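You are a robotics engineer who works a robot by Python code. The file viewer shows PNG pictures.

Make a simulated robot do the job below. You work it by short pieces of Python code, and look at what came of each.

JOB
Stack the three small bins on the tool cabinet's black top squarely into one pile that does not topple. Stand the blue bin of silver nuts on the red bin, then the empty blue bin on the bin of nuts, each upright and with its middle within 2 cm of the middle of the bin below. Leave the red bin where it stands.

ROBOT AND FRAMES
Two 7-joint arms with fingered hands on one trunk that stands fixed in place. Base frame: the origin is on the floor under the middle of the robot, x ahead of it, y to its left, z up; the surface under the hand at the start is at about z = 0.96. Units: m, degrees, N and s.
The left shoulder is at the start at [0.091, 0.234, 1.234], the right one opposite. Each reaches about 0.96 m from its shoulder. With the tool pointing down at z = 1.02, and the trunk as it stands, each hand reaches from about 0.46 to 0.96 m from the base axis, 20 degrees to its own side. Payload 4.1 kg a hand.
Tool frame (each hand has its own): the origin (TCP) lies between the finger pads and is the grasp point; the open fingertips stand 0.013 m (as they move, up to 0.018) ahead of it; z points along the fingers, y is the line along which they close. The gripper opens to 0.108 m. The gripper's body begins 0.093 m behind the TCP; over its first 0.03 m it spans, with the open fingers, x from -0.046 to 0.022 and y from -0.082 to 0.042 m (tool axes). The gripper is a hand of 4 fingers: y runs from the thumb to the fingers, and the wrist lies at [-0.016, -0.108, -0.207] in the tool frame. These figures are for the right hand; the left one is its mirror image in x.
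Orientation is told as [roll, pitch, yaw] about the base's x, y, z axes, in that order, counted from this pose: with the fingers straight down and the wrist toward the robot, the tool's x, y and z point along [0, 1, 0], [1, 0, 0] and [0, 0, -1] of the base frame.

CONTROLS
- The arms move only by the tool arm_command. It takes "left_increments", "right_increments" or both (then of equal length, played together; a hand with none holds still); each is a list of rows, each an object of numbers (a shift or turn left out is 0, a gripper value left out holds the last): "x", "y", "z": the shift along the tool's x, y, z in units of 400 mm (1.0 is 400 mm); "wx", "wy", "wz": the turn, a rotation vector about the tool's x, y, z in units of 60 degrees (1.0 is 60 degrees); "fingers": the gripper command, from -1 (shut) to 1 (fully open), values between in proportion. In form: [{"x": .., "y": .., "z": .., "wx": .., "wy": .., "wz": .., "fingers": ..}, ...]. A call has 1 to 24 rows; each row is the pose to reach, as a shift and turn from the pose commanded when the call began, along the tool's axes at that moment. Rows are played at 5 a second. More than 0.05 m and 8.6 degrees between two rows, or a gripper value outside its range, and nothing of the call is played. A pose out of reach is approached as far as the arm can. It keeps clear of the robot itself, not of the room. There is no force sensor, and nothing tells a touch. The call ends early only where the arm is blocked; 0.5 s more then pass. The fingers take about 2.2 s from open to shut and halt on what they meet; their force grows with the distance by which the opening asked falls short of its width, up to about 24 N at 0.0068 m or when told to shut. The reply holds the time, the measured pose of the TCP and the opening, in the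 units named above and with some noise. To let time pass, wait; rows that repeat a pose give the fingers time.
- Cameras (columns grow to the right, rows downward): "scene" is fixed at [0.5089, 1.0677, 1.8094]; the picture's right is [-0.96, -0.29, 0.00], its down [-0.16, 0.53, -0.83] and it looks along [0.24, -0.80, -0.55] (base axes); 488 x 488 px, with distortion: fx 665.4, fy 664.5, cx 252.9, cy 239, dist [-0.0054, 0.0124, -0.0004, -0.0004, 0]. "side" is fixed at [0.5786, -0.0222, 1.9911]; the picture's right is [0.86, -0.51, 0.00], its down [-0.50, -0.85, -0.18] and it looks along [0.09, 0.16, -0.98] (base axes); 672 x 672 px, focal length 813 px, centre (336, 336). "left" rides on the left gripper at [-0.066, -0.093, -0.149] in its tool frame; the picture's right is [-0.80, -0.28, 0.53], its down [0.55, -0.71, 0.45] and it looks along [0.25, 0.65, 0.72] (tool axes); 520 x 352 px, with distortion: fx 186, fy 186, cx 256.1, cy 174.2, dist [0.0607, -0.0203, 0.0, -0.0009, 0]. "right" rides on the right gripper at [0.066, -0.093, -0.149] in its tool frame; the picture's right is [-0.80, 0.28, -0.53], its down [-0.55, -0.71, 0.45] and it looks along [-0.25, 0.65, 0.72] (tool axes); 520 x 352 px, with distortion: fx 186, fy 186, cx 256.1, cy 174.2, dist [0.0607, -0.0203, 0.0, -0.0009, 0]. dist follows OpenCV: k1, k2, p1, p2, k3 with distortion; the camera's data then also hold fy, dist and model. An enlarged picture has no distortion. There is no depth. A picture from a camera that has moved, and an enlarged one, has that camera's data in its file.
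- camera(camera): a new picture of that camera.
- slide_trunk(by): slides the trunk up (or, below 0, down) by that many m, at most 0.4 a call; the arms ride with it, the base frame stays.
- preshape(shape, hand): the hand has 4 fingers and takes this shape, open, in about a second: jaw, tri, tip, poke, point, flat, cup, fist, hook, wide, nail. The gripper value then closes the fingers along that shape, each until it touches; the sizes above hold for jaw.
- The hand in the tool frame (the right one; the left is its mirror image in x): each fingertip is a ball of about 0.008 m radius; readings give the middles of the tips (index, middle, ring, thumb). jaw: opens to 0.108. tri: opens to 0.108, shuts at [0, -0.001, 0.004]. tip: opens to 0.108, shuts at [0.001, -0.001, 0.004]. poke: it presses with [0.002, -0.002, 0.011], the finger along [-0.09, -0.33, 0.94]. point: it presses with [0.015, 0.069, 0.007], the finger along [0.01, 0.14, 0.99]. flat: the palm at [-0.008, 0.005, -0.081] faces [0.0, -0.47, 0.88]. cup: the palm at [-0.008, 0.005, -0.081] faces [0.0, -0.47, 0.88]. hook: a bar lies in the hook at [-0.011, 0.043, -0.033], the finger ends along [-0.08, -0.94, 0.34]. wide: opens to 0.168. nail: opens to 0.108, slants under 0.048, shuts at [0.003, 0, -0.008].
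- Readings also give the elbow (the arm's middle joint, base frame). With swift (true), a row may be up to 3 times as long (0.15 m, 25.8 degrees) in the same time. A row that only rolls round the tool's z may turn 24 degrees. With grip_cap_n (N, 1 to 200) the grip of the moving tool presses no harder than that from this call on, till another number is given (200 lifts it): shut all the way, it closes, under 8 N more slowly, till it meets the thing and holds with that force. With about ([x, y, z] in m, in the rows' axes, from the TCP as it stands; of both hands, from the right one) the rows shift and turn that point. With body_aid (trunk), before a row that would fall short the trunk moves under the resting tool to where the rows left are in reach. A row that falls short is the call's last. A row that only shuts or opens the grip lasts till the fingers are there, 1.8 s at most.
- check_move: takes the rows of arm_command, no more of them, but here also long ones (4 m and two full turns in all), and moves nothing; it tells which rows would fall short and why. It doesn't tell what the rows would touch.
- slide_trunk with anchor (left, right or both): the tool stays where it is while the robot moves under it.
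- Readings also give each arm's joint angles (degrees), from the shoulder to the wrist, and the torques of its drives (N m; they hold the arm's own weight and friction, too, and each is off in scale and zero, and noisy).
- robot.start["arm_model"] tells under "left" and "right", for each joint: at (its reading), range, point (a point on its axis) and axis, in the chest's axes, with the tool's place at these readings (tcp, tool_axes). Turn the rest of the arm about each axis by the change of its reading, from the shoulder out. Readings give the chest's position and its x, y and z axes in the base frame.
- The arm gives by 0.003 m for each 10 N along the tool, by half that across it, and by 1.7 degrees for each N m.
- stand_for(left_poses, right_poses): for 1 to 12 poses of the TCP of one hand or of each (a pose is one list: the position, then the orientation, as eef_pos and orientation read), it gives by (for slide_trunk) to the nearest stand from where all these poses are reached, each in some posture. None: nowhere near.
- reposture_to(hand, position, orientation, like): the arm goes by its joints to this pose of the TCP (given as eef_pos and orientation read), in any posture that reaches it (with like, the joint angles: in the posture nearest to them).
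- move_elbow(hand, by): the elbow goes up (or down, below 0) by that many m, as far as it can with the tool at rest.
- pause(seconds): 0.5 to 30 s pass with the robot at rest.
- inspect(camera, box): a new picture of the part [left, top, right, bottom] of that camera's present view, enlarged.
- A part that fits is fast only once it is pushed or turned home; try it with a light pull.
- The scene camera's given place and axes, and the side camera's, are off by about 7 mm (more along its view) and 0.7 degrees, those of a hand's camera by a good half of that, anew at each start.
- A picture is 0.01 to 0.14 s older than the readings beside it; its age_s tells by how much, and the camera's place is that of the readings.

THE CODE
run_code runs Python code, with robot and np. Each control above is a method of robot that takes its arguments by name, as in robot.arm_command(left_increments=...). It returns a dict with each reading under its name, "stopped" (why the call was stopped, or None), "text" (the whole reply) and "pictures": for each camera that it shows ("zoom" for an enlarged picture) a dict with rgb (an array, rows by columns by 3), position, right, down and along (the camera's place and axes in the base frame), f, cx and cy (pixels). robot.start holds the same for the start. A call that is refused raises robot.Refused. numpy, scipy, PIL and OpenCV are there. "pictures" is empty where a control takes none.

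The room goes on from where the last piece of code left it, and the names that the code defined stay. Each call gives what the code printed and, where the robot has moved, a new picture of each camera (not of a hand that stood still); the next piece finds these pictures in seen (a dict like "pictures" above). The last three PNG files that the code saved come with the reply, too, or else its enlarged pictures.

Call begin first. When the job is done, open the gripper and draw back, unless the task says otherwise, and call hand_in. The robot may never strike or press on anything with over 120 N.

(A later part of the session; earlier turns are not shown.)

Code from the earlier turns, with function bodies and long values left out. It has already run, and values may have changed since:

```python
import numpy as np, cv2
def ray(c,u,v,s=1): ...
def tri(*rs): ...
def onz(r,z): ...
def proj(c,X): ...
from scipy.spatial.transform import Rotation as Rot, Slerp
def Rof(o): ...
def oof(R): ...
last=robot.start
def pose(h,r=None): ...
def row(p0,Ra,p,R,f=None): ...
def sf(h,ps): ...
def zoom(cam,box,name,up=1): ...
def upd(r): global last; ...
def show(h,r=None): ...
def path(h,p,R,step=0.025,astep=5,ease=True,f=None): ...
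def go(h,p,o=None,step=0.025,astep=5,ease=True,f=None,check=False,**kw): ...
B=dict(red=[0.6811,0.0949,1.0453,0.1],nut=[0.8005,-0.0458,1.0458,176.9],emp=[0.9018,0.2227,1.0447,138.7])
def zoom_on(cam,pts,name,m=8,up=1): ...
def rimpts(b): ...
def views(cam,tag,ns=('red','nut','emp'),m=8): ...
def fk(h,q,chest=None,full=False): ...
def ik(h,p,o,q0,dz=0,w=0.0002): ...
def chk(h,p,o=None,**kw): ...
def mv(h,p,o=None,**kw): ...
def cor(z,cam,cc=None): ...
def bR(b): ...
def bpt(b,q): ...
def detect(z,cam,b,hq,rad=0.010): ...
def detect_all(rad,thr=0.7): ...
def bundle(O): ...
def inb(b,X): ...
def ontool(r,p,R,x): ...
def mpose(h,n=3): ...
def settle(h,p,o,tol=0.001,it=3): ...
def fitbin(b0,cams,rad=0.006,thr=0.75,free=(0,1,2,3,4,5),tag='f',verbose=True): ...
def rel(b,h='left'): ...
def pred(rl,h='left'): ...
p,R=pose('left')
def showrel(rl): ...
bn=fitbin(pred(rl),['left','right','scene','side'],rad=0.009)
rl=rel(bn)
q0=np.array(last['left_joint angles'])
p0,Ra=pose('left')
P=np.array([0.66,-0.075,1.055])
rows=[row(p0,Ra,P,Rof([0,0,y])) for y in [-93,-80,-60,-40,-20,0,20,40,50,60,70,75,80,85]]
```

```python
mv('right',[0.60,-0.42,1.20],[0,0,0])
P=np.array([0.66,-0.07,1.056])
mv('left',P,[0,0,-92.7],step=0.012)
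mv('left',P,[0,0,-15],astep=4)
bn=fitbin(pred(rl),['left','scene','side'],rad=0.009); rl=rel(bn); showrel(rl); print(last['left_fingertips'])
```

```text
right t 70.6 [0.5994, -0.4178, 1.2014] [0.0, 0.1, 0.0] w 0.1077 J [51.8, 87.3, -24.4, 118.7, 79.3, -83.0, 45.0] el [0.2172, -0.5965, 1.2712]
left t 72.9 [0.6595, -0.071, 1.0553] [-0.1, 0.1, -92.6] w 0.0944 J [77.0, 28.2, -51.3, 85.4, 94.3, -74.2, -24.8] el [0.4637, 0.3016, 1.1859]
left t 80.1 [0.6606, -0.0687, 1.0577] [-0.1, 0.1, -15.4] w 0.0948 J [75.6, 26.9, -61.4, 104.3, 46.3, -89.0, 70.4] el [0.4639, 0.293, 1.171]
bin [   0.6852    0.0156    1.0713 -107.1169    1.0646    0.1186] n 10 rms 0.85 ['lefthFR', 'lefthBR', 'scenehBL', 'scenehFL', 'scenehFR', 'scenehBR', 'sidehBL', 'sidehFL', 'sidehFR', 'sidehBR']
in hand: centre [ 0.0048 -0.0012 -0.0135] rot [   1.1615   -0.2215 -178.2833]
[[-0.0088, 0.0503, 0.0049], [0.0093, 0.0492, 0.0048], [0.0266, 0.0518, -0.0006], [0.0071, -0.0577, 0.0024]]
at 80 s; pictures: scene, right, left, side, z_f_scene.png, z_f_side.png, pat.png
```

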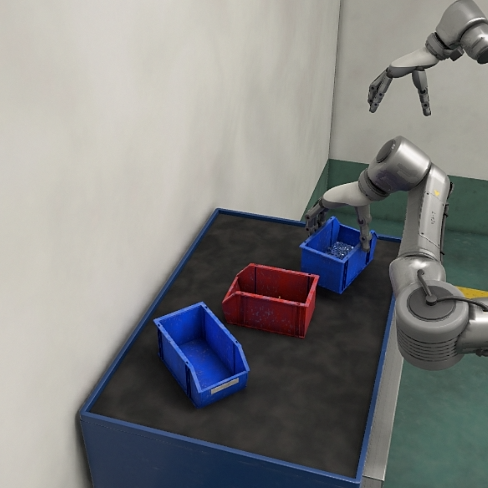

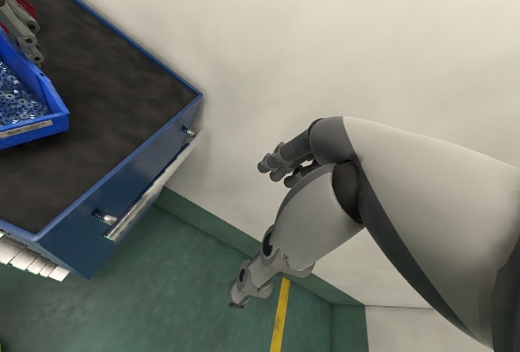

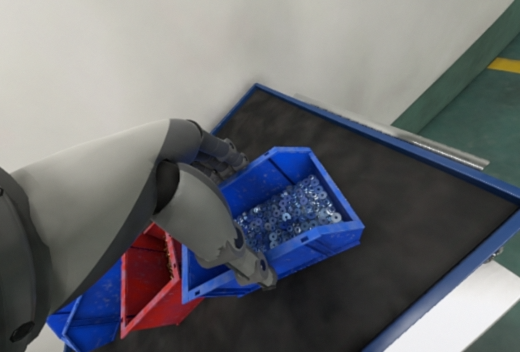

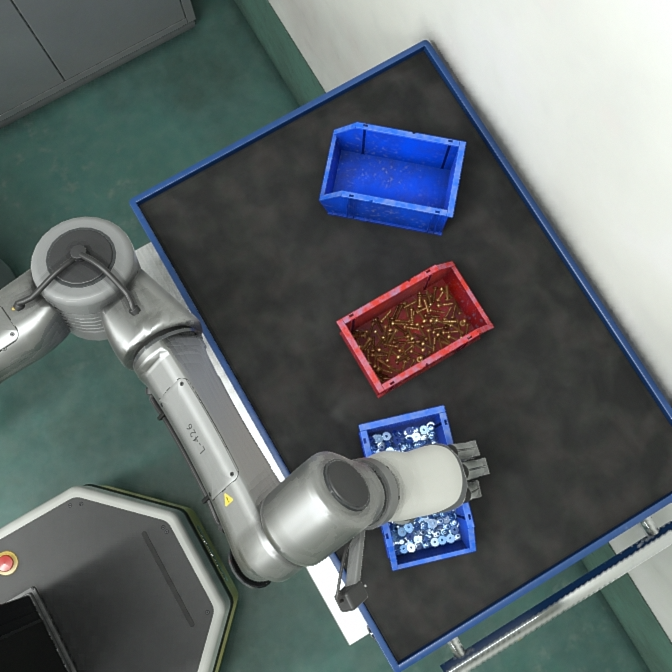

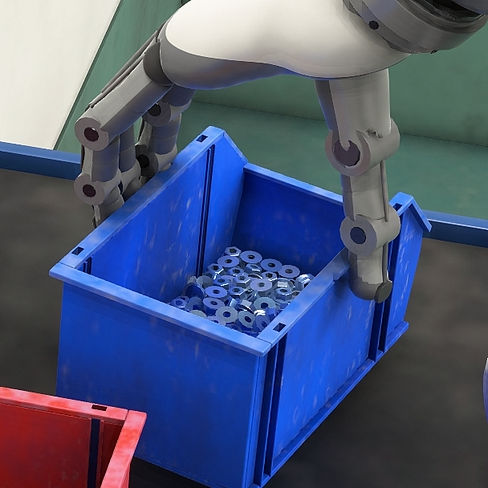

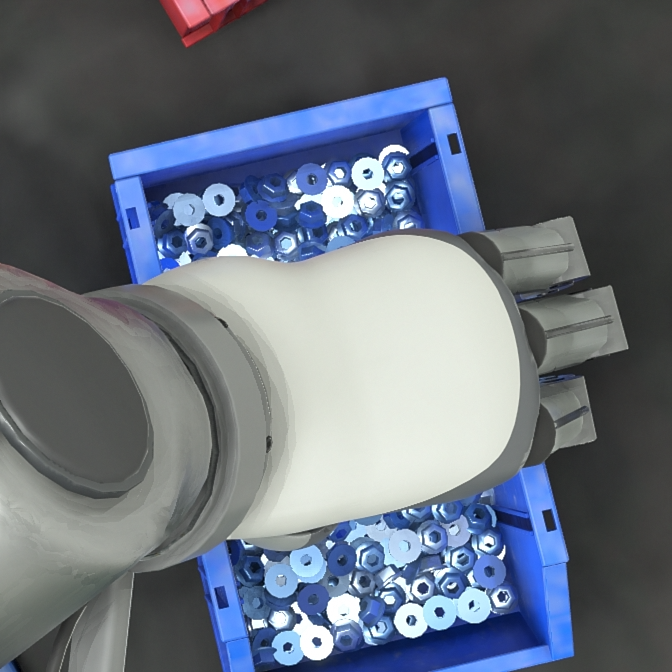

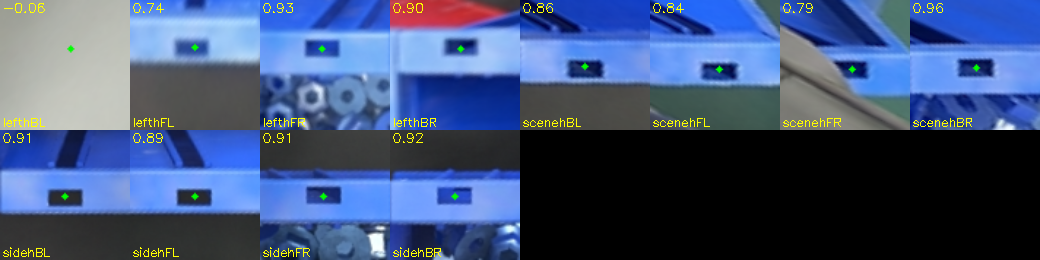

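```python
mv('left',P,[0,0,65],astep=4)
bn=fitbin(pred(rl),['left','scene','side'],rad=0.009); rl=rel(bn); showrel(rl); print(last['left_fingertips'])
print(chk('left',P-[0,0,0.025]),chk('left',P+[0,0,0.06]))
```

```text
left t 87.5 [0.6591, -0.0709, 1.0549] [-0.1, -0.3, 65.1] w 0.0948 J [100.5, 13.6, -84.7, 79.1, 81.4, -111.0, 147.0] el [0.4637, 0.1628, 1.3003]
bin [  0.5815  -0.0334   1.0683 -26.8038   1.2308  -0.3221] n 11 rms 0.74 ['lefthFL', 'lefthFR', 'lefthBR', 'scenehBL', 'scenehFL', 'scenehFR', 'scenehBR', 'sidehBL', 'sidehFL', 'sidehFR', 'sidehBR']
in hand: centre [ 0.0032 -0.0013 -0.0138] rot [   0.9276    0.2321 -178.0979]
[[-0.0088, 0.0503, 0.0049], [0.0093, 0.0492, 0.0048], [0.0266, 0.0518, -0.0006], [0.0071, -0.0577, 0.0024]]
True True
at 87 s; pictures: scene, left, side, z_f_scene.png, z_f_side.png, pat.png
```

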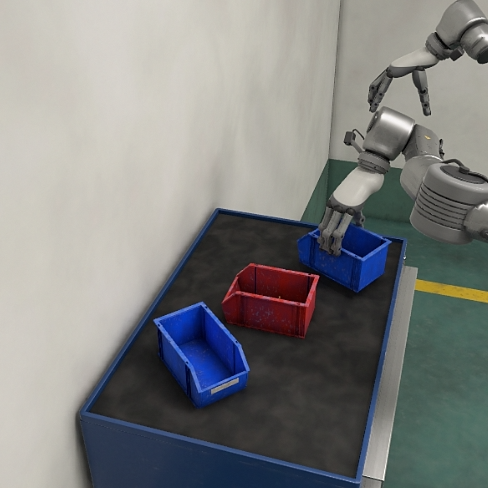

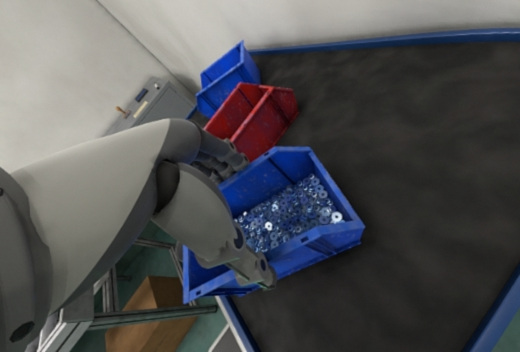

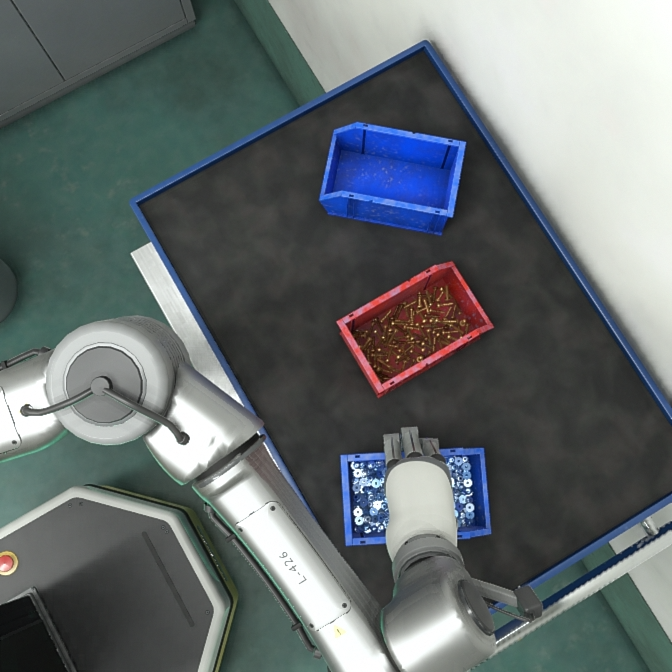

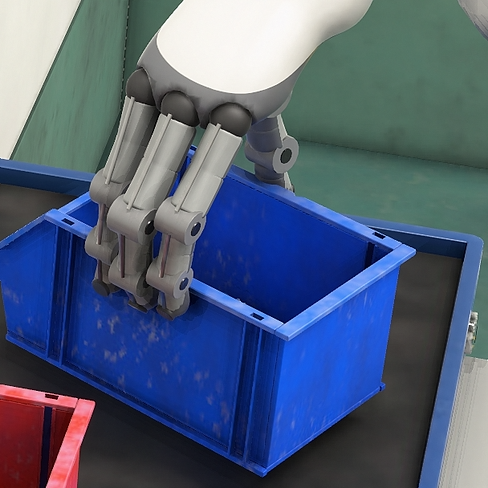

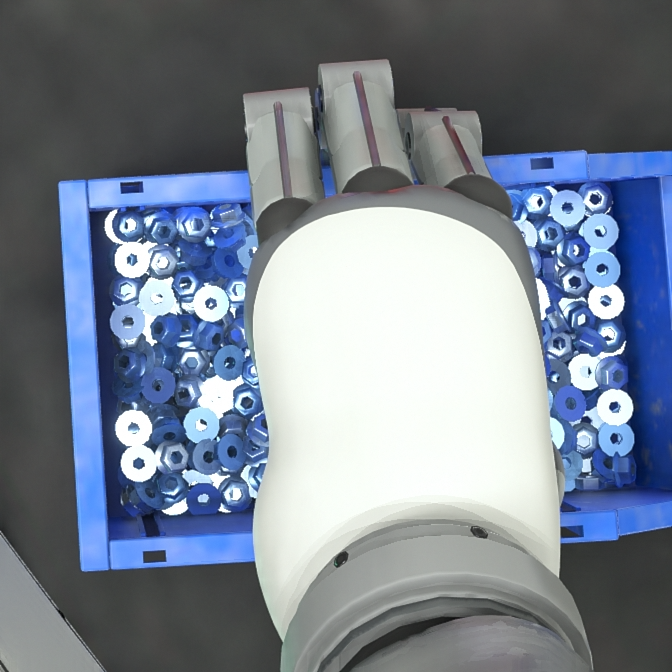

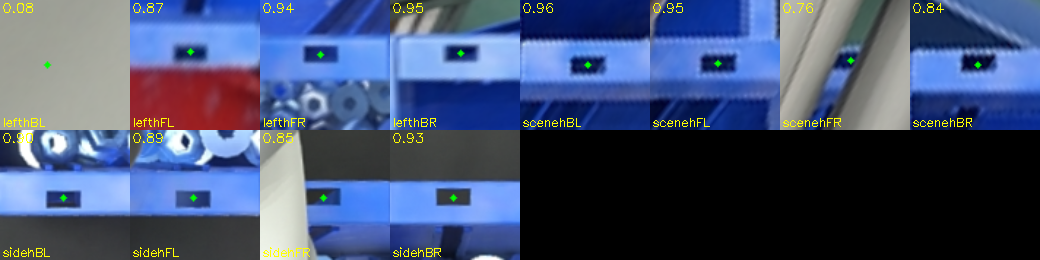

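```python
ZR=B['red'][2]
def toolfor(b,rl):
    R=bR(b).as_matrix()@rl[1].T; return np.array(b[:3])-R@rl[0],R
bt=[bn[0]+0.004,bn[1],ZR+0.005,bn[3],0,0]
p,R=toolfor(bt,rl); mv('left',p,R,step=0.005)
bn=fitbin(pred(rl),['left','scene','side']); rl=rel(bn); print(last['left_joint torques'])
zc=bpt(bn,[0.08,0,0])[2]; print('above',zc-ZR)
p,R=pose('left'); go('left',p-[0,0,zc-ZR+0.002],R,step=0.002)
bn=fitbin(pred(rl),['left','scene','side']); print(last['left_joint torques'])
```

```text
left t 89.2 [0.6629, -0.071, 1.039] [0.4, 0.8, 65.1] w 0.0948 J [106.0, 13.2, -94.8, 78.2, 89.8, -101.1, 147.2] el [0.4568, 0.1452, 1.3279]
bin [  0.5848  -0.0334   1.0518 -26.6704   0.6631   0.4839] n 10 rms 0.48 ['lefthFL', 'lefthFR', 'lefthBR', 'scenehBL', 'scenehFL', 'scenehBR', 'sidehBL', 'sidehFL', 'sidehFR', 'sidehBR']
[26.51, 11.13, 8.13, -1.61, -2.07, -1.13, -0.18]
above 0.003762651723456134
left t 90.7 [0.6629, -0.0712, 1.031] [0.4, 0.9, 65.1] w 0.0948 J [105.5, 13.1, -95.0, 78.1, 89.4, -100.9, 147.3] el [0.4571, 0.147, 1.3231]
bin [  0.585   -0.0327   1.0468 -26.6761   0.1951   0.1595] n 10 rms 0.57 ['lefthFL', 'lefthFR', 'lefthBR', 'scenehBL', 'scenehFL', 'scenehBR', 'sidehBL', 'sidehFL', 'sidehFR', 'sidehBR']
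[24.65, 10.9, 7.58, -1.63, -1.71, -1.04, -0.28]
at 91 s; pictures: scene, left, side, z_f_scene.png, z_f_side.png, pat.png
```

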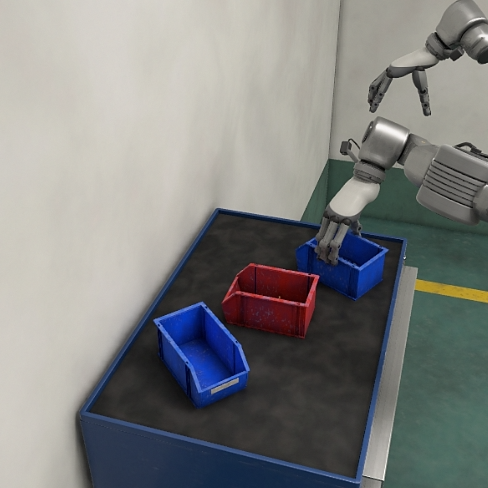

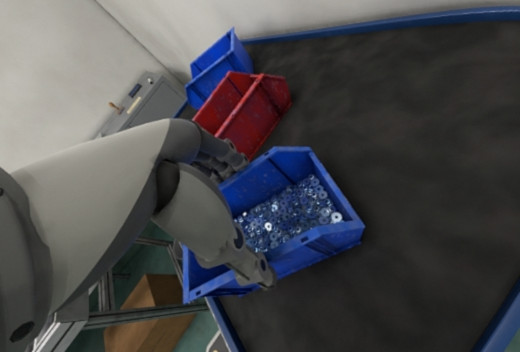

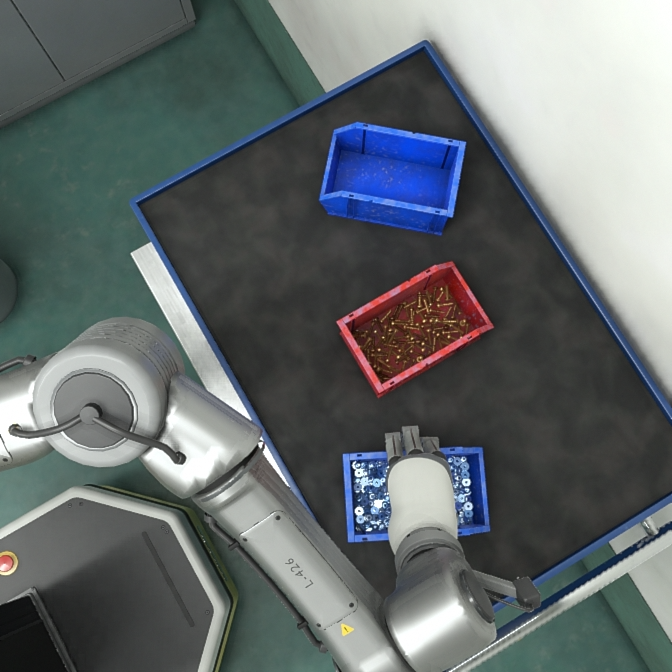

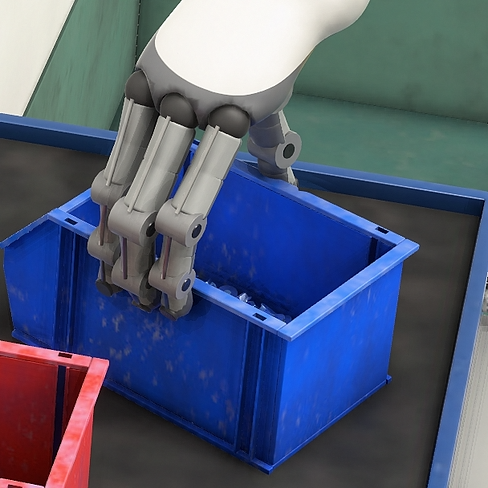

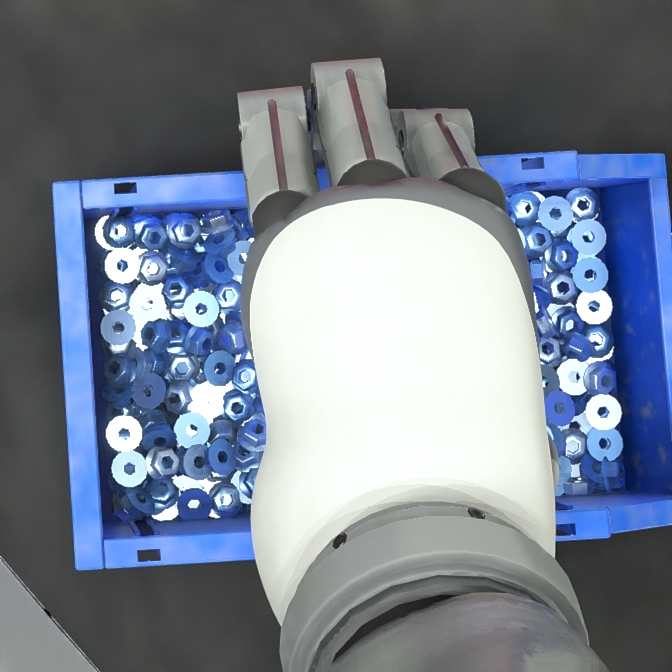

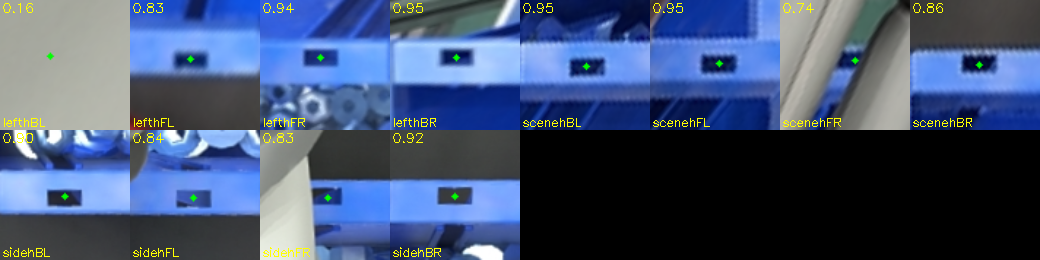

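```python
for f in [0.1,0.25,0.35,0.46]:
    r=upd(robot.arm_command(left_increments=[dict(fingers=f)]*2)); print(f,r['left_grip_width'],r['left_fingertips'])
p,R=pose('left'); mv('left',p+[0,0,0.07],R,step=0.01)
mv('left',[0.655,-0.065,1.10],[0,0,-25],astep=7)
mv('left',[0.655,-0.065,1.10],[0,0,-116.7],astep=7)
bn=fitbin([bn[0],bn[1],ZR,bn[3],0,0],['scene','side'],free=(0,1,3))
bl=fitbin([bn[0],bn[1],ZR,bn[3],0,0],['left'],free=(0,1,3))
```

```text
0.1 0.0952 [[-0.0086, 0.0511, 0.0049], [0.0096, 0.0494, 0.0051], [0.0266, 0.0518, -0.0006], [0.0068, -0.0576, 0.0031]]
0.25 0.1072 [[-0.0091, 0.0579, 0.0056], [0.0105, 0.0594, 0.0041], [0.0285, 0.0557, 0.0], [0.007, -0.0611, 0.0022]]
0.35 0.1244 [[-0.0088, 0.0531, 0.0062], [0.0101, 0.057, 0.0042], [0.0279, 0.0557, -0.0002], [0.0089, -0.073, -0.003]]
0.46 0.1232 [[-0.0086, 0.0692, -0.0009], [0.0109, 0.069, -0.0001], [0.0283, 0.0691, -0.0034], [0.008, -0.0686, -0.0023]]
left t 99.4 [0.6626, -0.0706, 1.1023] [0.2, 1.2, 65.1] w 0.1238 J [113.2, 15.2, -95.5, 77.4, 96.3, -101.4, 143.8] el [0.4396, 0.1442, 1.3773]
left t 103.7 [0.6566, -0.0636, 1.0998] [0.4, 0.1, -24.8] w 0.1238 J [105.6, 39.5, -94.6, 107.7, 66.9, -56.0, 77.7] el [0.4424, 0.3143, 1.3765]
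left t 108.1 [0.6527, -0.0669, 1.1004] [0.0, -0.4, -116.7] w 0.1238 J [92.9, 28.9, -66.7, 70.0, 124.6, -77.6, -57.6] el [0.4703, 0.271, 1.2938]
bin [  0.587   -0.0278   1.0473 -27.7972   0.       0.    ] n 6 rms 0.15 ['scenehBL', 'scenehFL', 'scenehFR', 'scenehBR', 'sidehBL', 'sidehBR']
bin [  0.5852  -0.0278   1.0473 -28.1485   0.       0.    ] n 3 rms 0.18 ['lefthBL', 'lefthFR', 'lefthBR']
at 108 s; pictures: scene, left, side, z_f_side.png, z_f_left.png, pat.png
```

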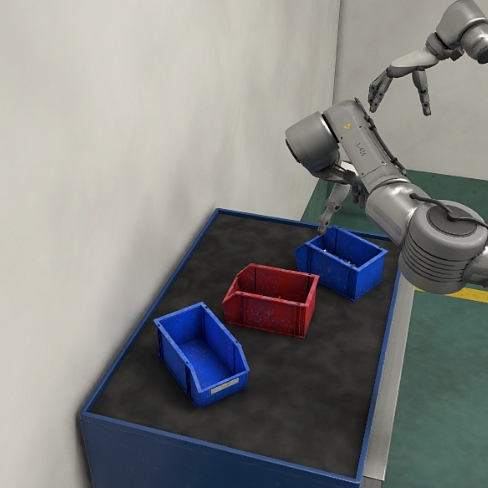

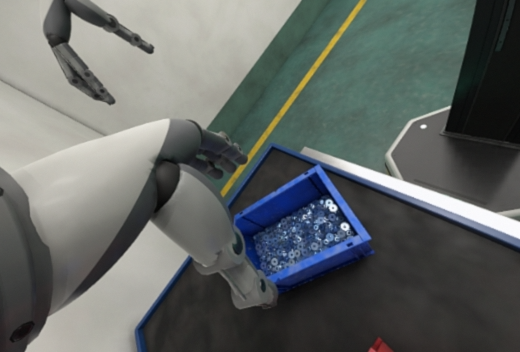

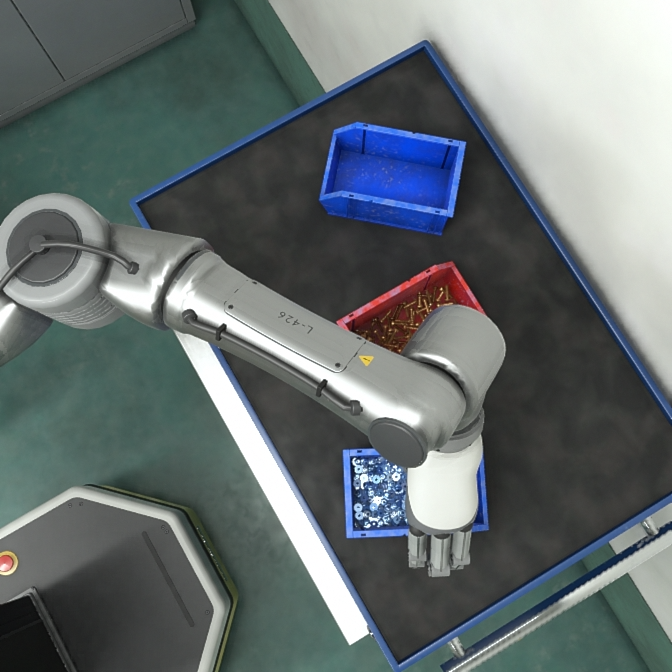

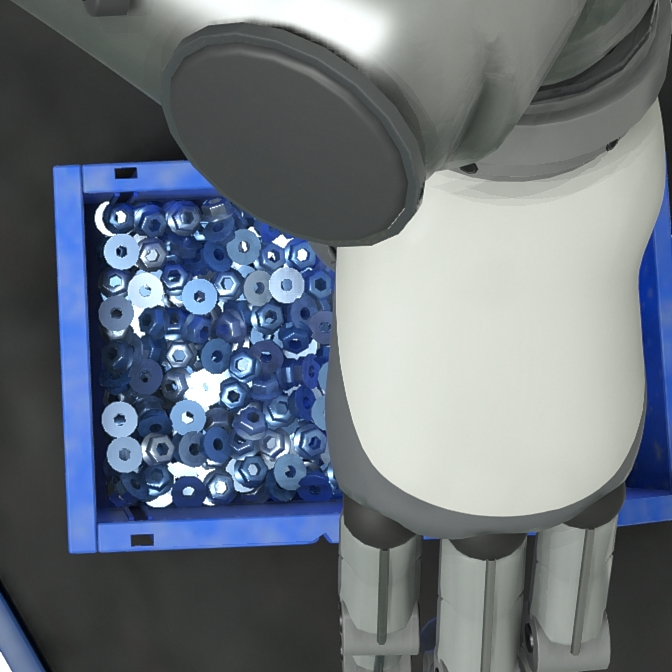

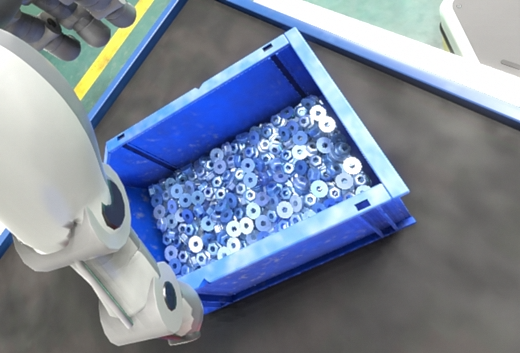

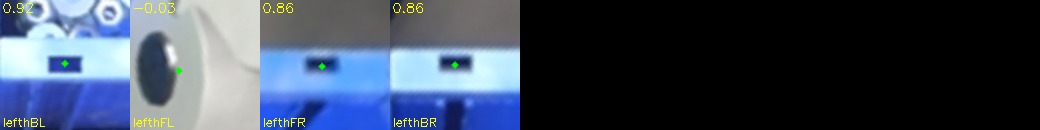

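```python
def grip():
    for f in [0.28,0.15,0.0,-1]:
        r=upd(robot.arm_command(left_increments=[dict(fingers=f)]*2))
    print(r['left_grip_width'],r['left_fingertips'])
def ctr(b): return bpt(b,[0.083,0,0])
G=bpt(bn,[0.072,0,-0.016]); og=[0,0,bn[3]-90]
mv('left',G+[0,0,0.04],og); settle('left',G+[0,0,0.04],og)
mv('left',G,og,step=0.008); settle('left',G,og)
bn=fitbin(bn,['scene','side'],free=(0,1,3)); print(ctr(bn))
grip()
bn=fitbin(bn,['scene','side'],free=(0,1,3)); print(ctr(bn))
r=upd(robot.arm_command(left_increments=[dict(fingers=0.46)]*3)); print(r['left_grip_width'],r['left_fingertips'])
bn=fitbin(bn,['scene','side'],free=(0,1,3)); print(ctr(bn))
z=zoom('left',[150,100,450,340],'a',2)
```

```text
left t 108.9 [0.6516, -0.062, 1.0725] [0.2, -0.1, -117.9] w 0.1238 J [90.4, 29.1, -67.2, 71.9, 122.8, -76.4, -58.8] el [0.4724, 0.2753, 1.2774]
left t 112.9 [0.651, -0.0622, 1.0709] [0.0, 0.0, -117.7] w 0.1238 J [90.3, 28.9, -67.1, 71.7, 122.8, -76.6, -58.9] el [0.4694, 0.2741, 1.2762]
left t 114.7 [0.6517, -0.0606, 1.0336] [0.0, 0.0, -117.7] w 0.1238 J [88.9, 28.8, -69.9, 72.2, 122.8, -73.7, -60.6] el [0.4721, 0.2791, 1.2524]
left t 119.4 [0.651, -0.0625, 1.0305] [0.2, 0.3, -117.9] w 0.1238 J [88.9, 28.5, -69.9, 72.1, 122.3, -73.6, -60.4] el [0.4742, 0.2745, 1.2556]
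bin [  0.5869  -0.0277   1.0473 -27.8786   0.       0.    ] n 5 rms 0.15 ['scenehBL', 'scenehFL', 'sidehBL', 'sidehFR', 'sidehBR']
[ 0.6603 -0.0665  1.0473]
0.0965 [[-0.0097, 0.0542, 0.0047], [0.01, 0.0517, 0.0048], [0.0278, 0.0537, -0.0004], [0.0075, -0.0552, 0.0027]]
bin [  0.5877  -0.0264   1.0473 -28.589    0.       0.    ] n 5 rms 0.14 ['scenehBL', 'scenehFL', 'sidehBL', 'sidehFR', 'sidehBR']
[ 0.6606 -0.0661  1.0473]
0.1195 [[-0.0085, 0.0668, 0.0005], [0.009, 0.0686, 0.0003], [0.0283, 0.0688, -0.0039], [0.008, -0.0682, -0.0015]]
bin [  0.5878  -0.0262   1.0473 -28.5848   0.       0.    ] n 5 rms 0.14 ['scenehBL', 'scenehFL', 'sidehBL', 'sidehFR', 'sidehBR']
[ 0.6606 -0.0659  1.0473]
at 126 s; pictures: scene, left, side, z_f_side.png, pat.png, z_a.png
```

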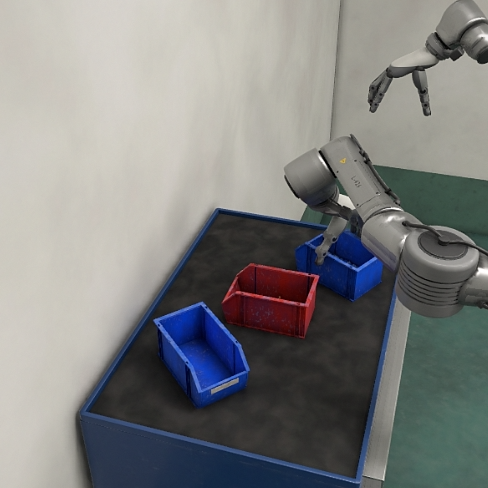

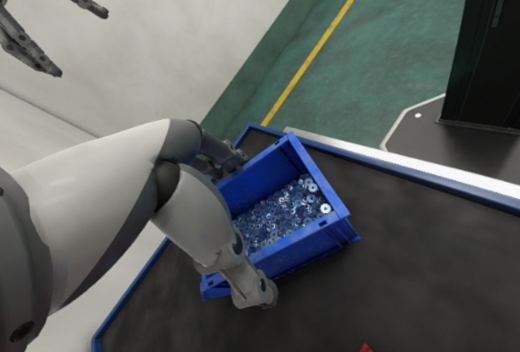

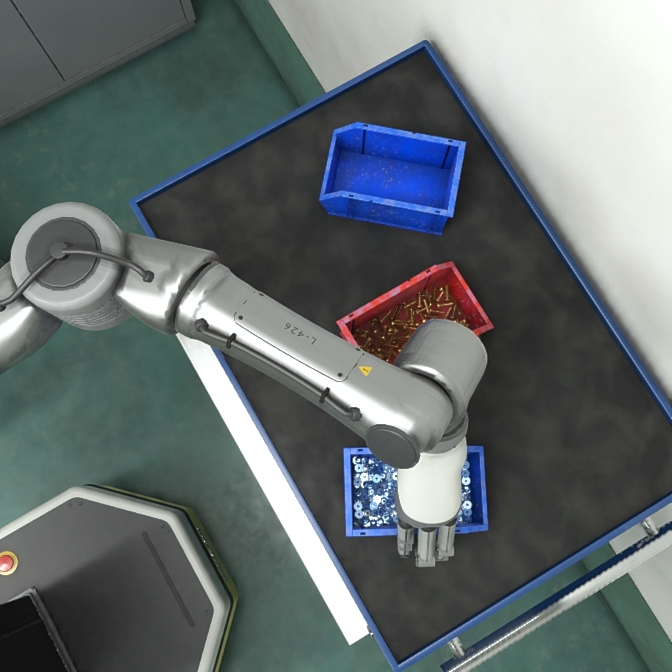

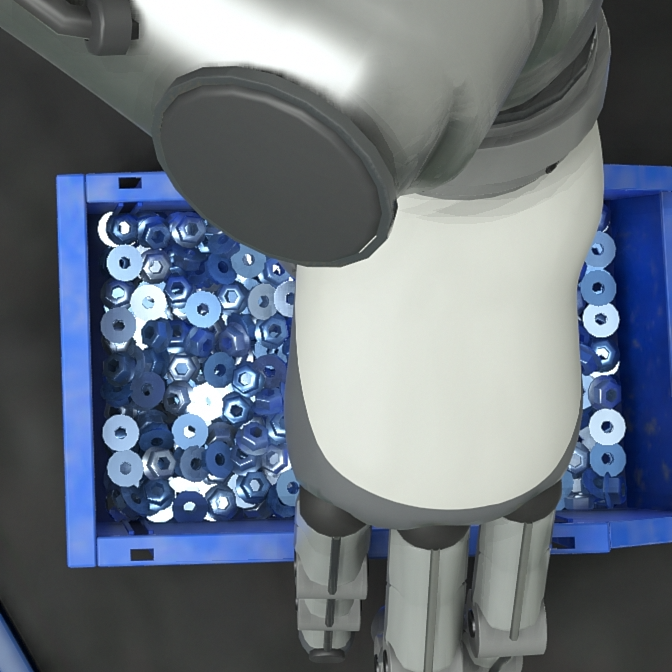

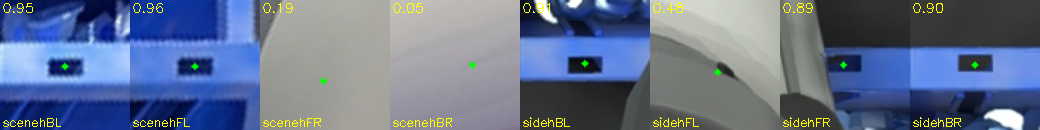

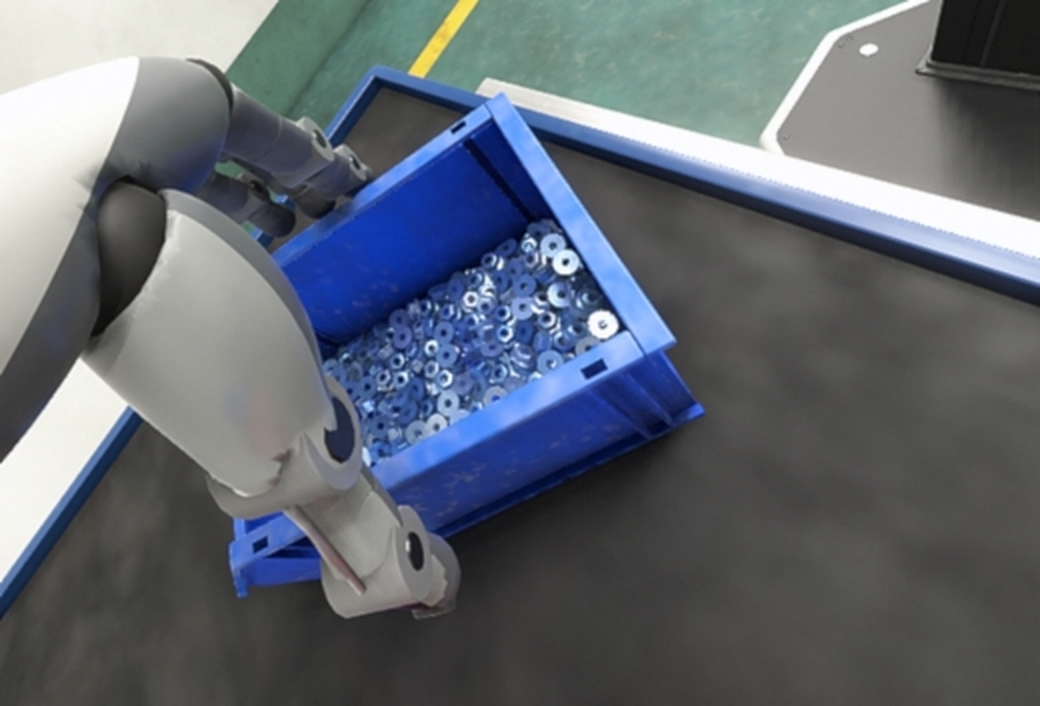

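```python
G=bpt(bn,[0.072,0,-0.016]); og=[0,0,bn[3]-90]
settle('left',G,og)
grip(); bn=fitbin(bn,['scene','side'],free=(0,1,3)); rl=rel(bn); showrel(rl)
p,R=pose('left'); mv('left',p+[0,0,0.017],R,step=0.004); upd(robot.pause(seconds=1.0))
bn=fitbin(pred(rl),['left','scene','side'],rad=0.009); rl=rel(bn); showrel(rl)
assert abs(bn[4])<3 and abs(bn[5])<3
mv('left',p+[0,0,0.11],R,step=0.012)
bn=fitbin(pred(rl),['left','scene','side'],rad=0.009); rl=rel(bn); showrel(rl)
br=B['red']; p,R=toolfor([br[0],br[1],ZR+0.08+0.028,br[3],0,0],rl); print(p,oof(R),chk('left',p,R))
```

```text
left t 130.4 [0.6531, -0.0627, 1.0308] [-0.2, 0.1, -118.3] w 0.1195 J [88.7, 28.1, -69.5, 71.5, 122.5, -74.4, -61.0] el [0.4741, 0.273, 1.2545]
0.0919 [[-0.0089, 0.0529, 0.0037], [0.0095, 0.0507, 0.004], [0.0286, 0.0541, 0.0001], [0.0052, -0.0534, 0.0029]]
bin [  0.5881  -0.0251   1.0473 -30.009    0.       0.    ] n 5 rms 0.14 ['scenehBL', 'scenehFL', 'sidehBL', 'sidehFR', 'sidehBR']
in hand: centre [ 0.0103 -0.0005 -0.0165] rot [0.003 0.1   1.709]
left t 136.8 [0.6505, -0.062, 1.0472] [-0.2, 0.0, -118.3] w 0.0918 J [89.7, 28.5, -68.5, 71.5, 122.9, -75.6, -60.2] el [0.4733, 0.2765, 1.2638]
bin [  0.5882  -0.025    1.0641 -30.1567   0.0525   0.8904] n 8 rms 0.27 ['lefthBL', 'lefthFL', 'lefthBR', 'scenehBL', 'scenehFL', 'sidehBL', 'sidehFR', 'sidehBR']
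in hand: centre [ 0.0105 -0.0003 -0.0158] rot [ 0.0589 -0.6905  1.8566]
left t 140.9 [0.6522, -0.0621, 1.1414] [-0.2, -0.1, -118.3] w 0.0918 J [96.9, 29.5, -65.1, 67.6, 127.2, -82.4, -57.8] el [0.4686, 0.2664, 1.3126]
bin [  0.5881  -0.0251   1.1594 -30.0858  -0.703    0.8665] n 8 rms 0.28 ['lefthBL', 'lefthFL', 'lefthBR', 'scenehBL', 'scenehFL', 'sidehBL', 'sidehFR', 'sidehBR']
in hand: centre [ 0.0089  0.0004 -0.0168] rot [-0.5968 -0.6697  1.7842]
[0.7531 0.1011 1.1385] [  0.6879   0.5756 -87.9121] True
at 141 s; pictures: scene, left, side, z_f_scene.png, z_f_side.png, pat.png
```

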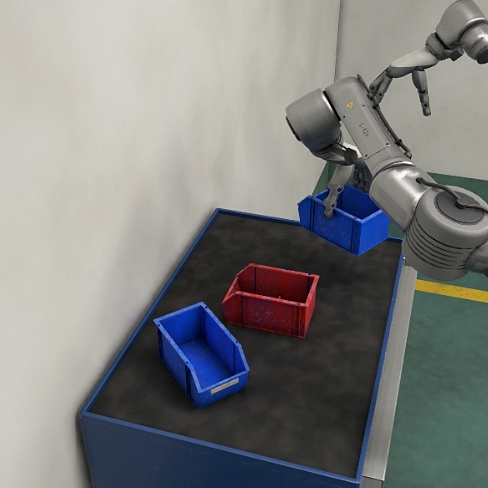

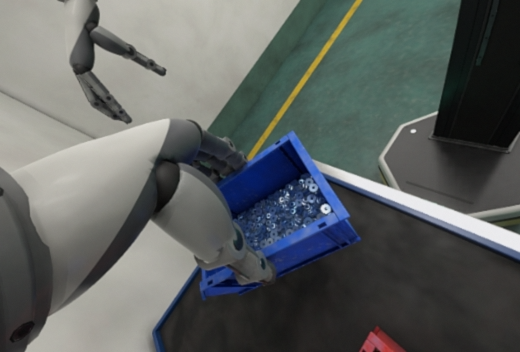

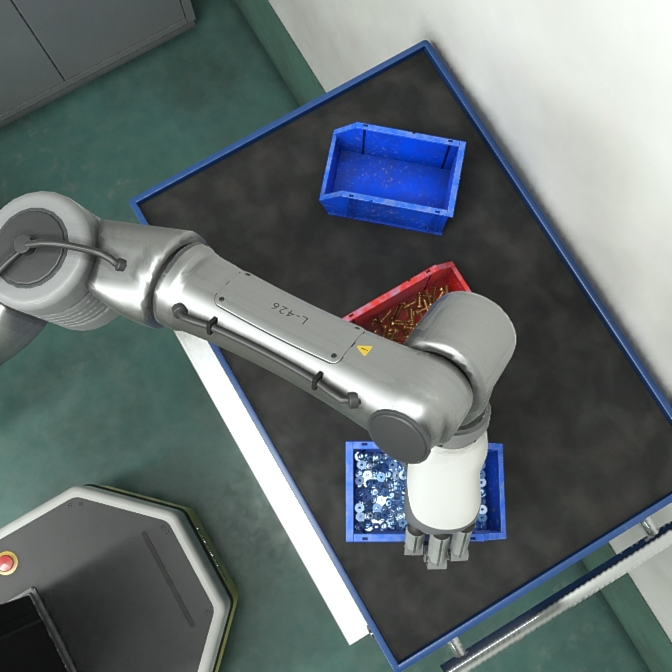

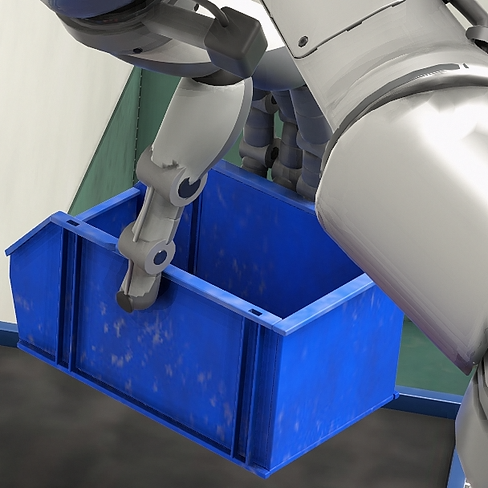

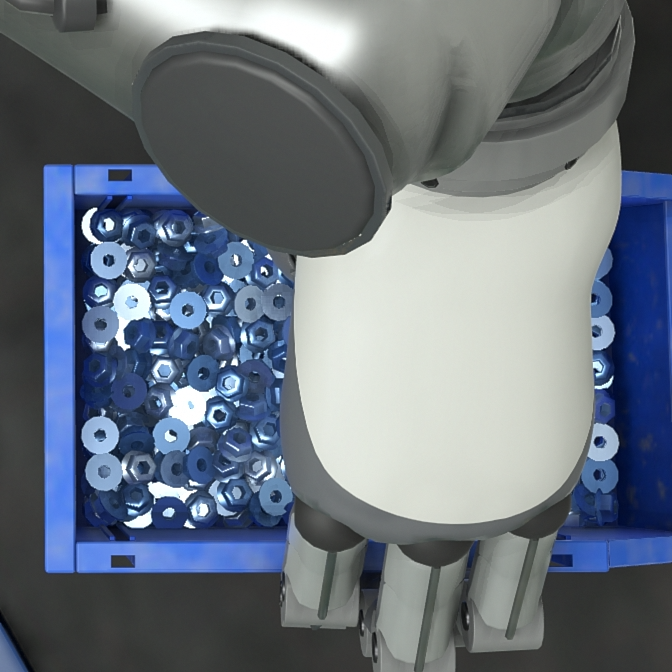

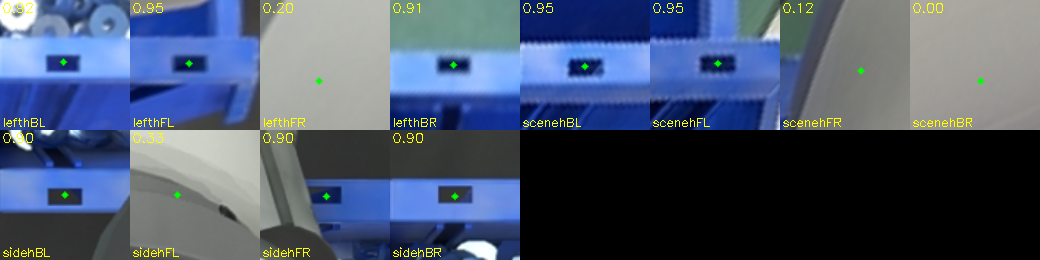

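```python
mv('left',p,R,step=0.014,astep=3)
mv('right',[0.64,-0.17,1.10],[0,0,25])
upd(robot.pause(seconds=0.5))
bn=fitbin(pred(rl),['left','scene','side','right'],rad=0.009); rl=rel(bn); showrel(rl); print(br)
st=np.vstack([rimpts(bn),bpt(br,[[0,.05,-.03],[0,-.05,-.03],[.16,.05,-.03],[.16,-.05,-.03]])])
z=zoom_on('right',st,'c',m=10,up=2); z=zoom_on('scene',st,'b',m=8,up=2)
```

```text
left t 145.8 [0.752, 0.1012, 1.14] [0.9, 0.9, -87.9] w 0.0922 J [93.3, 43.1, -68.4, 64.2, 121.8, -75.2, -47.9] el [0.4491, 0.3578, 1.3156]
right t 150.6 [0.6402, -0.1695, 1.1009] [-0.2, -0.1, 25.0] w 0.1077 J [61.0, 57.1, -41.5, 121.7, 62.9, -83.0, 45.2] el [0.3672, -0.4926, 1.1746]
bin [ 0.678   0.1023  1.1546  0.1184  0.674  -0.7537] n 9 rms 0.18 ['lefthBL', 'lefthFL', 'lefthBR', 'scenehBL', 'scenehFL', 'scenehFR', 'scenehBR', 'sidehBL', 'sidehBR']
in hand: centre [ 0.0086 -0.0007 -0.0139] rot [-0.2565 -0.1148  1.9693]
[np.float64(0.6787975199913562), np.float64(0.10035982027332811), np.float64(1.0473433539595087), np.float64(0.30376558911752616)]
at 151 s; pictures: scene, right, left, side, pat.png, z_c.png, z_b.png
```

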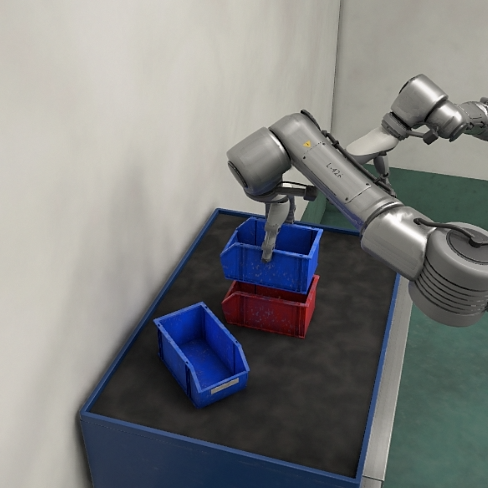

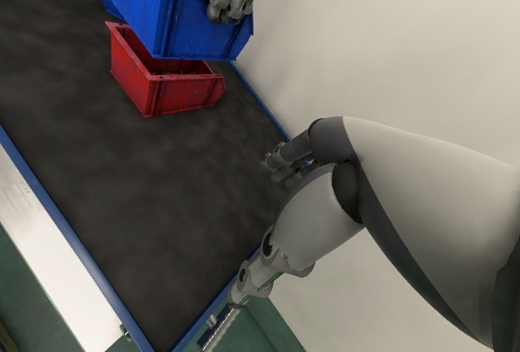

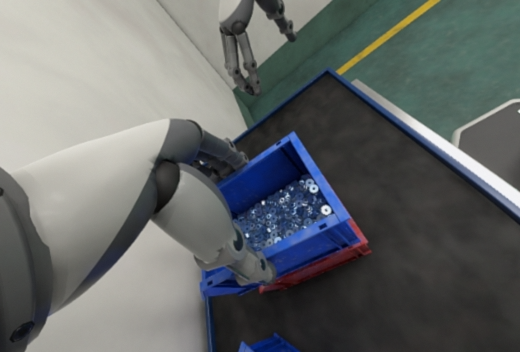

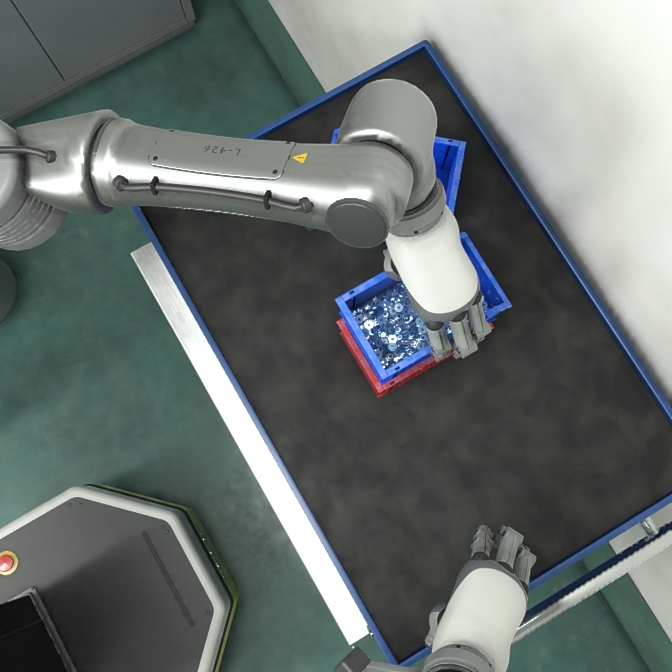

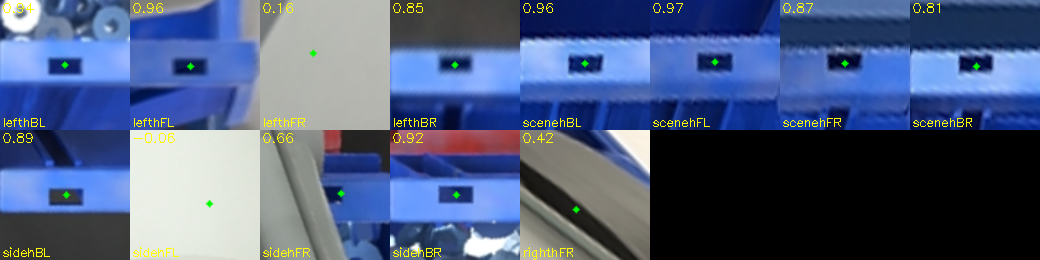

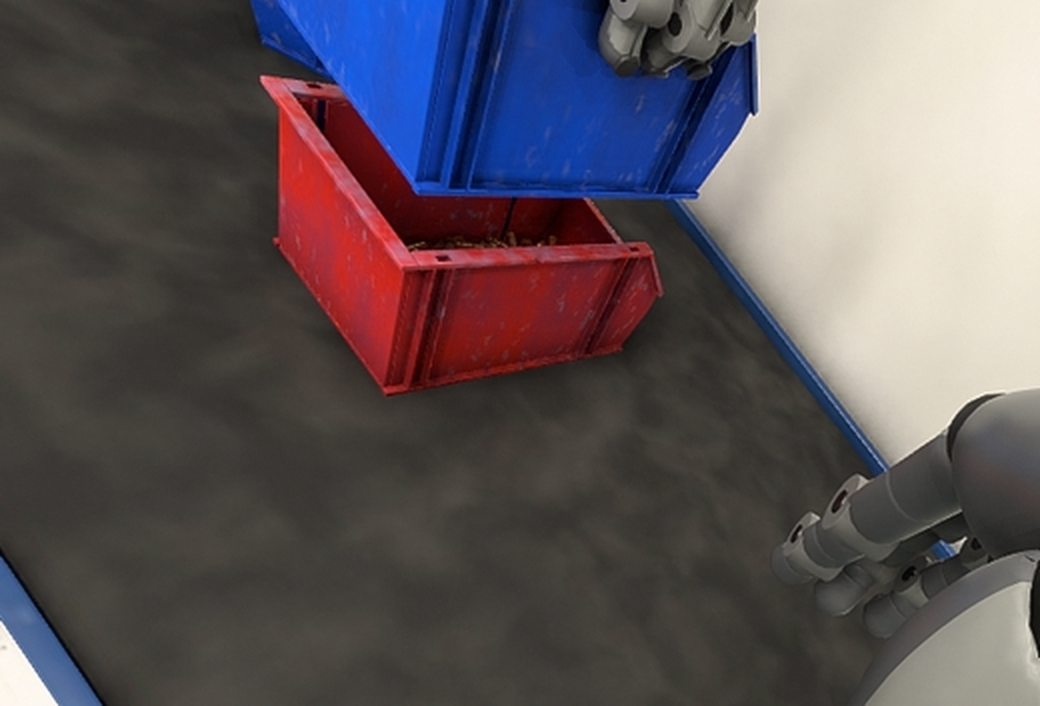

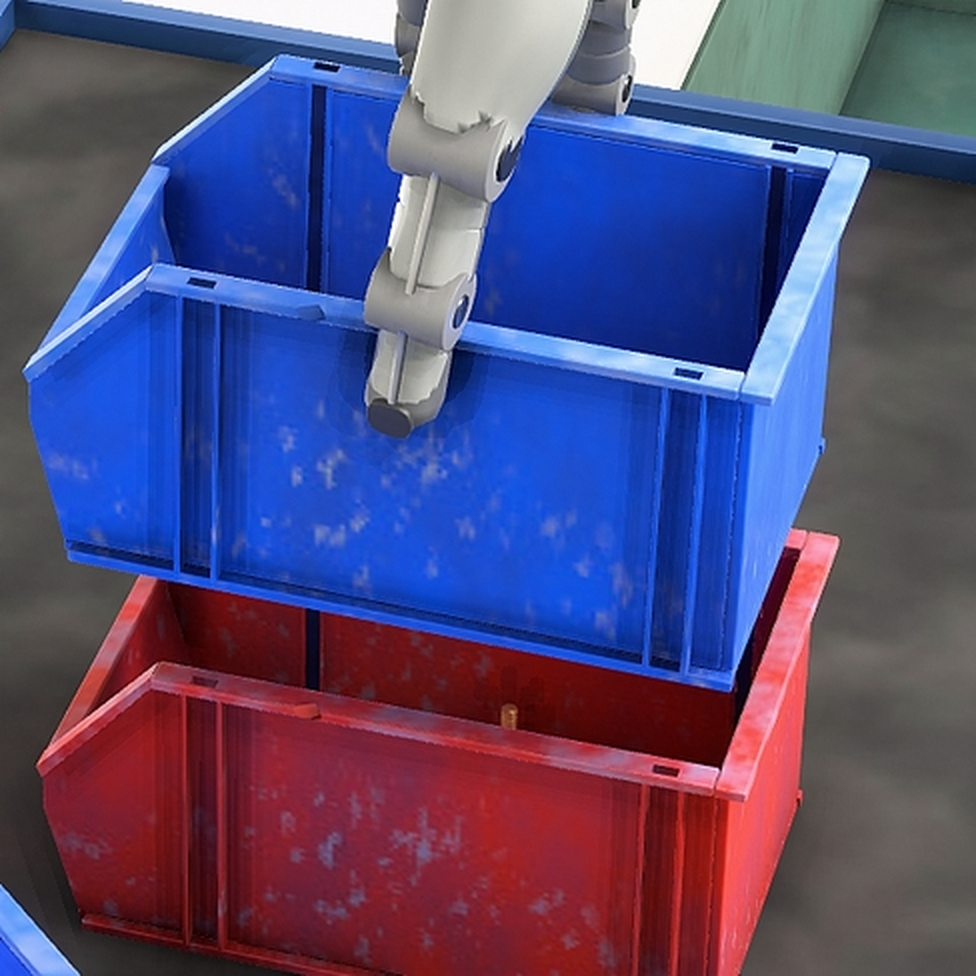

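```python
def err(b,low):
    return 'foot corners in lower frame', np.array([inb(low,bpt(b,q)) for q in [[.004,.047,-.08],[.004,-.047,-.08],[.135,.047,-.08],[.135,-.047,-.08]]]).round(4).tolist()
p,R=toolfor([br[0]-0.001,br[1],ZR+0.08+0.007,br[3],0,0],rl); mv('left',p,R,step=0.005)
for i in range(3):
    upd(robot.pause(seconds=0.5))
    bn=fitbin(pred(rl),['left','scene','side']); rl=rel(bn); print(err(bn,br))
    p,R=toolfor([br[0]-0.001,br[1],ZR+0.08+0.005,br[3],0,0],rl)
    if np.linalg.norm(p-pose('left')[0])<0.0012 and max(abs(bn[3]-br[3]),abs(bn[4]),abs(bn[5]))<0.4: break
    if i<2: go('left',p,R,step=0.003)
print(last['left_joint torques'])
z=zoom_on('right',st,'c',m=10,up=2); z=zoom_on('scene',st,'b',m=8,up=2)
```

```text
left t 153.8 [0.7515, 0.0996, 1.12] [0.1, -0.1, -87.9] w 0.0919 J [91.3, 42.8, -67.8, 64.6, 121.6, -74.0, -48.3] el [0.4508, 0.3614, 1.3002]
bin [ 0.6782  0.1003  1.1355  0.0179 -0.3038 -0.0798] n 9 rms 0.17 ['lefthBL', 'lefthFL', 'lefthBR', 'scenehBL', 'scenehFL', 'scenehFR', 'scenehBR', 'sidehBL', 'sidehBR']
('foot corners in lower frame', [[0.0037, 0.0465, 0.0079], [0.0032, -0.0475, 0.0084], [0.1347, 0.0459, 0.0081], [0.1342, -0.0481, 0.0086]])
left t 155.2 [0.7511, 0.0989, 1.1158] [0.0, 0.3, -87.4] w 0.0918 J [91.8, 43.0, -69.7, 65.3, 122.3, -73.0, -47.7] el [0.4517, 0.3595, 1.3024]
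bin [0.6769 0.0995 1.1323 0.569  0.2442 0.0899] n 9 rms 0.2 ['lefthBL', 'lefthFL', 'lefthBR', 'scenehBL', 'scenehFL', 'scenehFR', 'scenehBR', 'sidehBL', 'sidehBR']
('foot corners in lower frame', [[0.0018, 0.0465, 0.0052], [0.0022, -0.0475, 0.0048], [0.1328, 0.0471, 0.005], [0.1332, -0.0469, 0.0046]])
[29.12, 8.85, 10.42, 1.2, -0.01, 0.82, -0.19]
at 156 s; pictures: scene, left, side, pat.png, z_c.png, z_b.png
```

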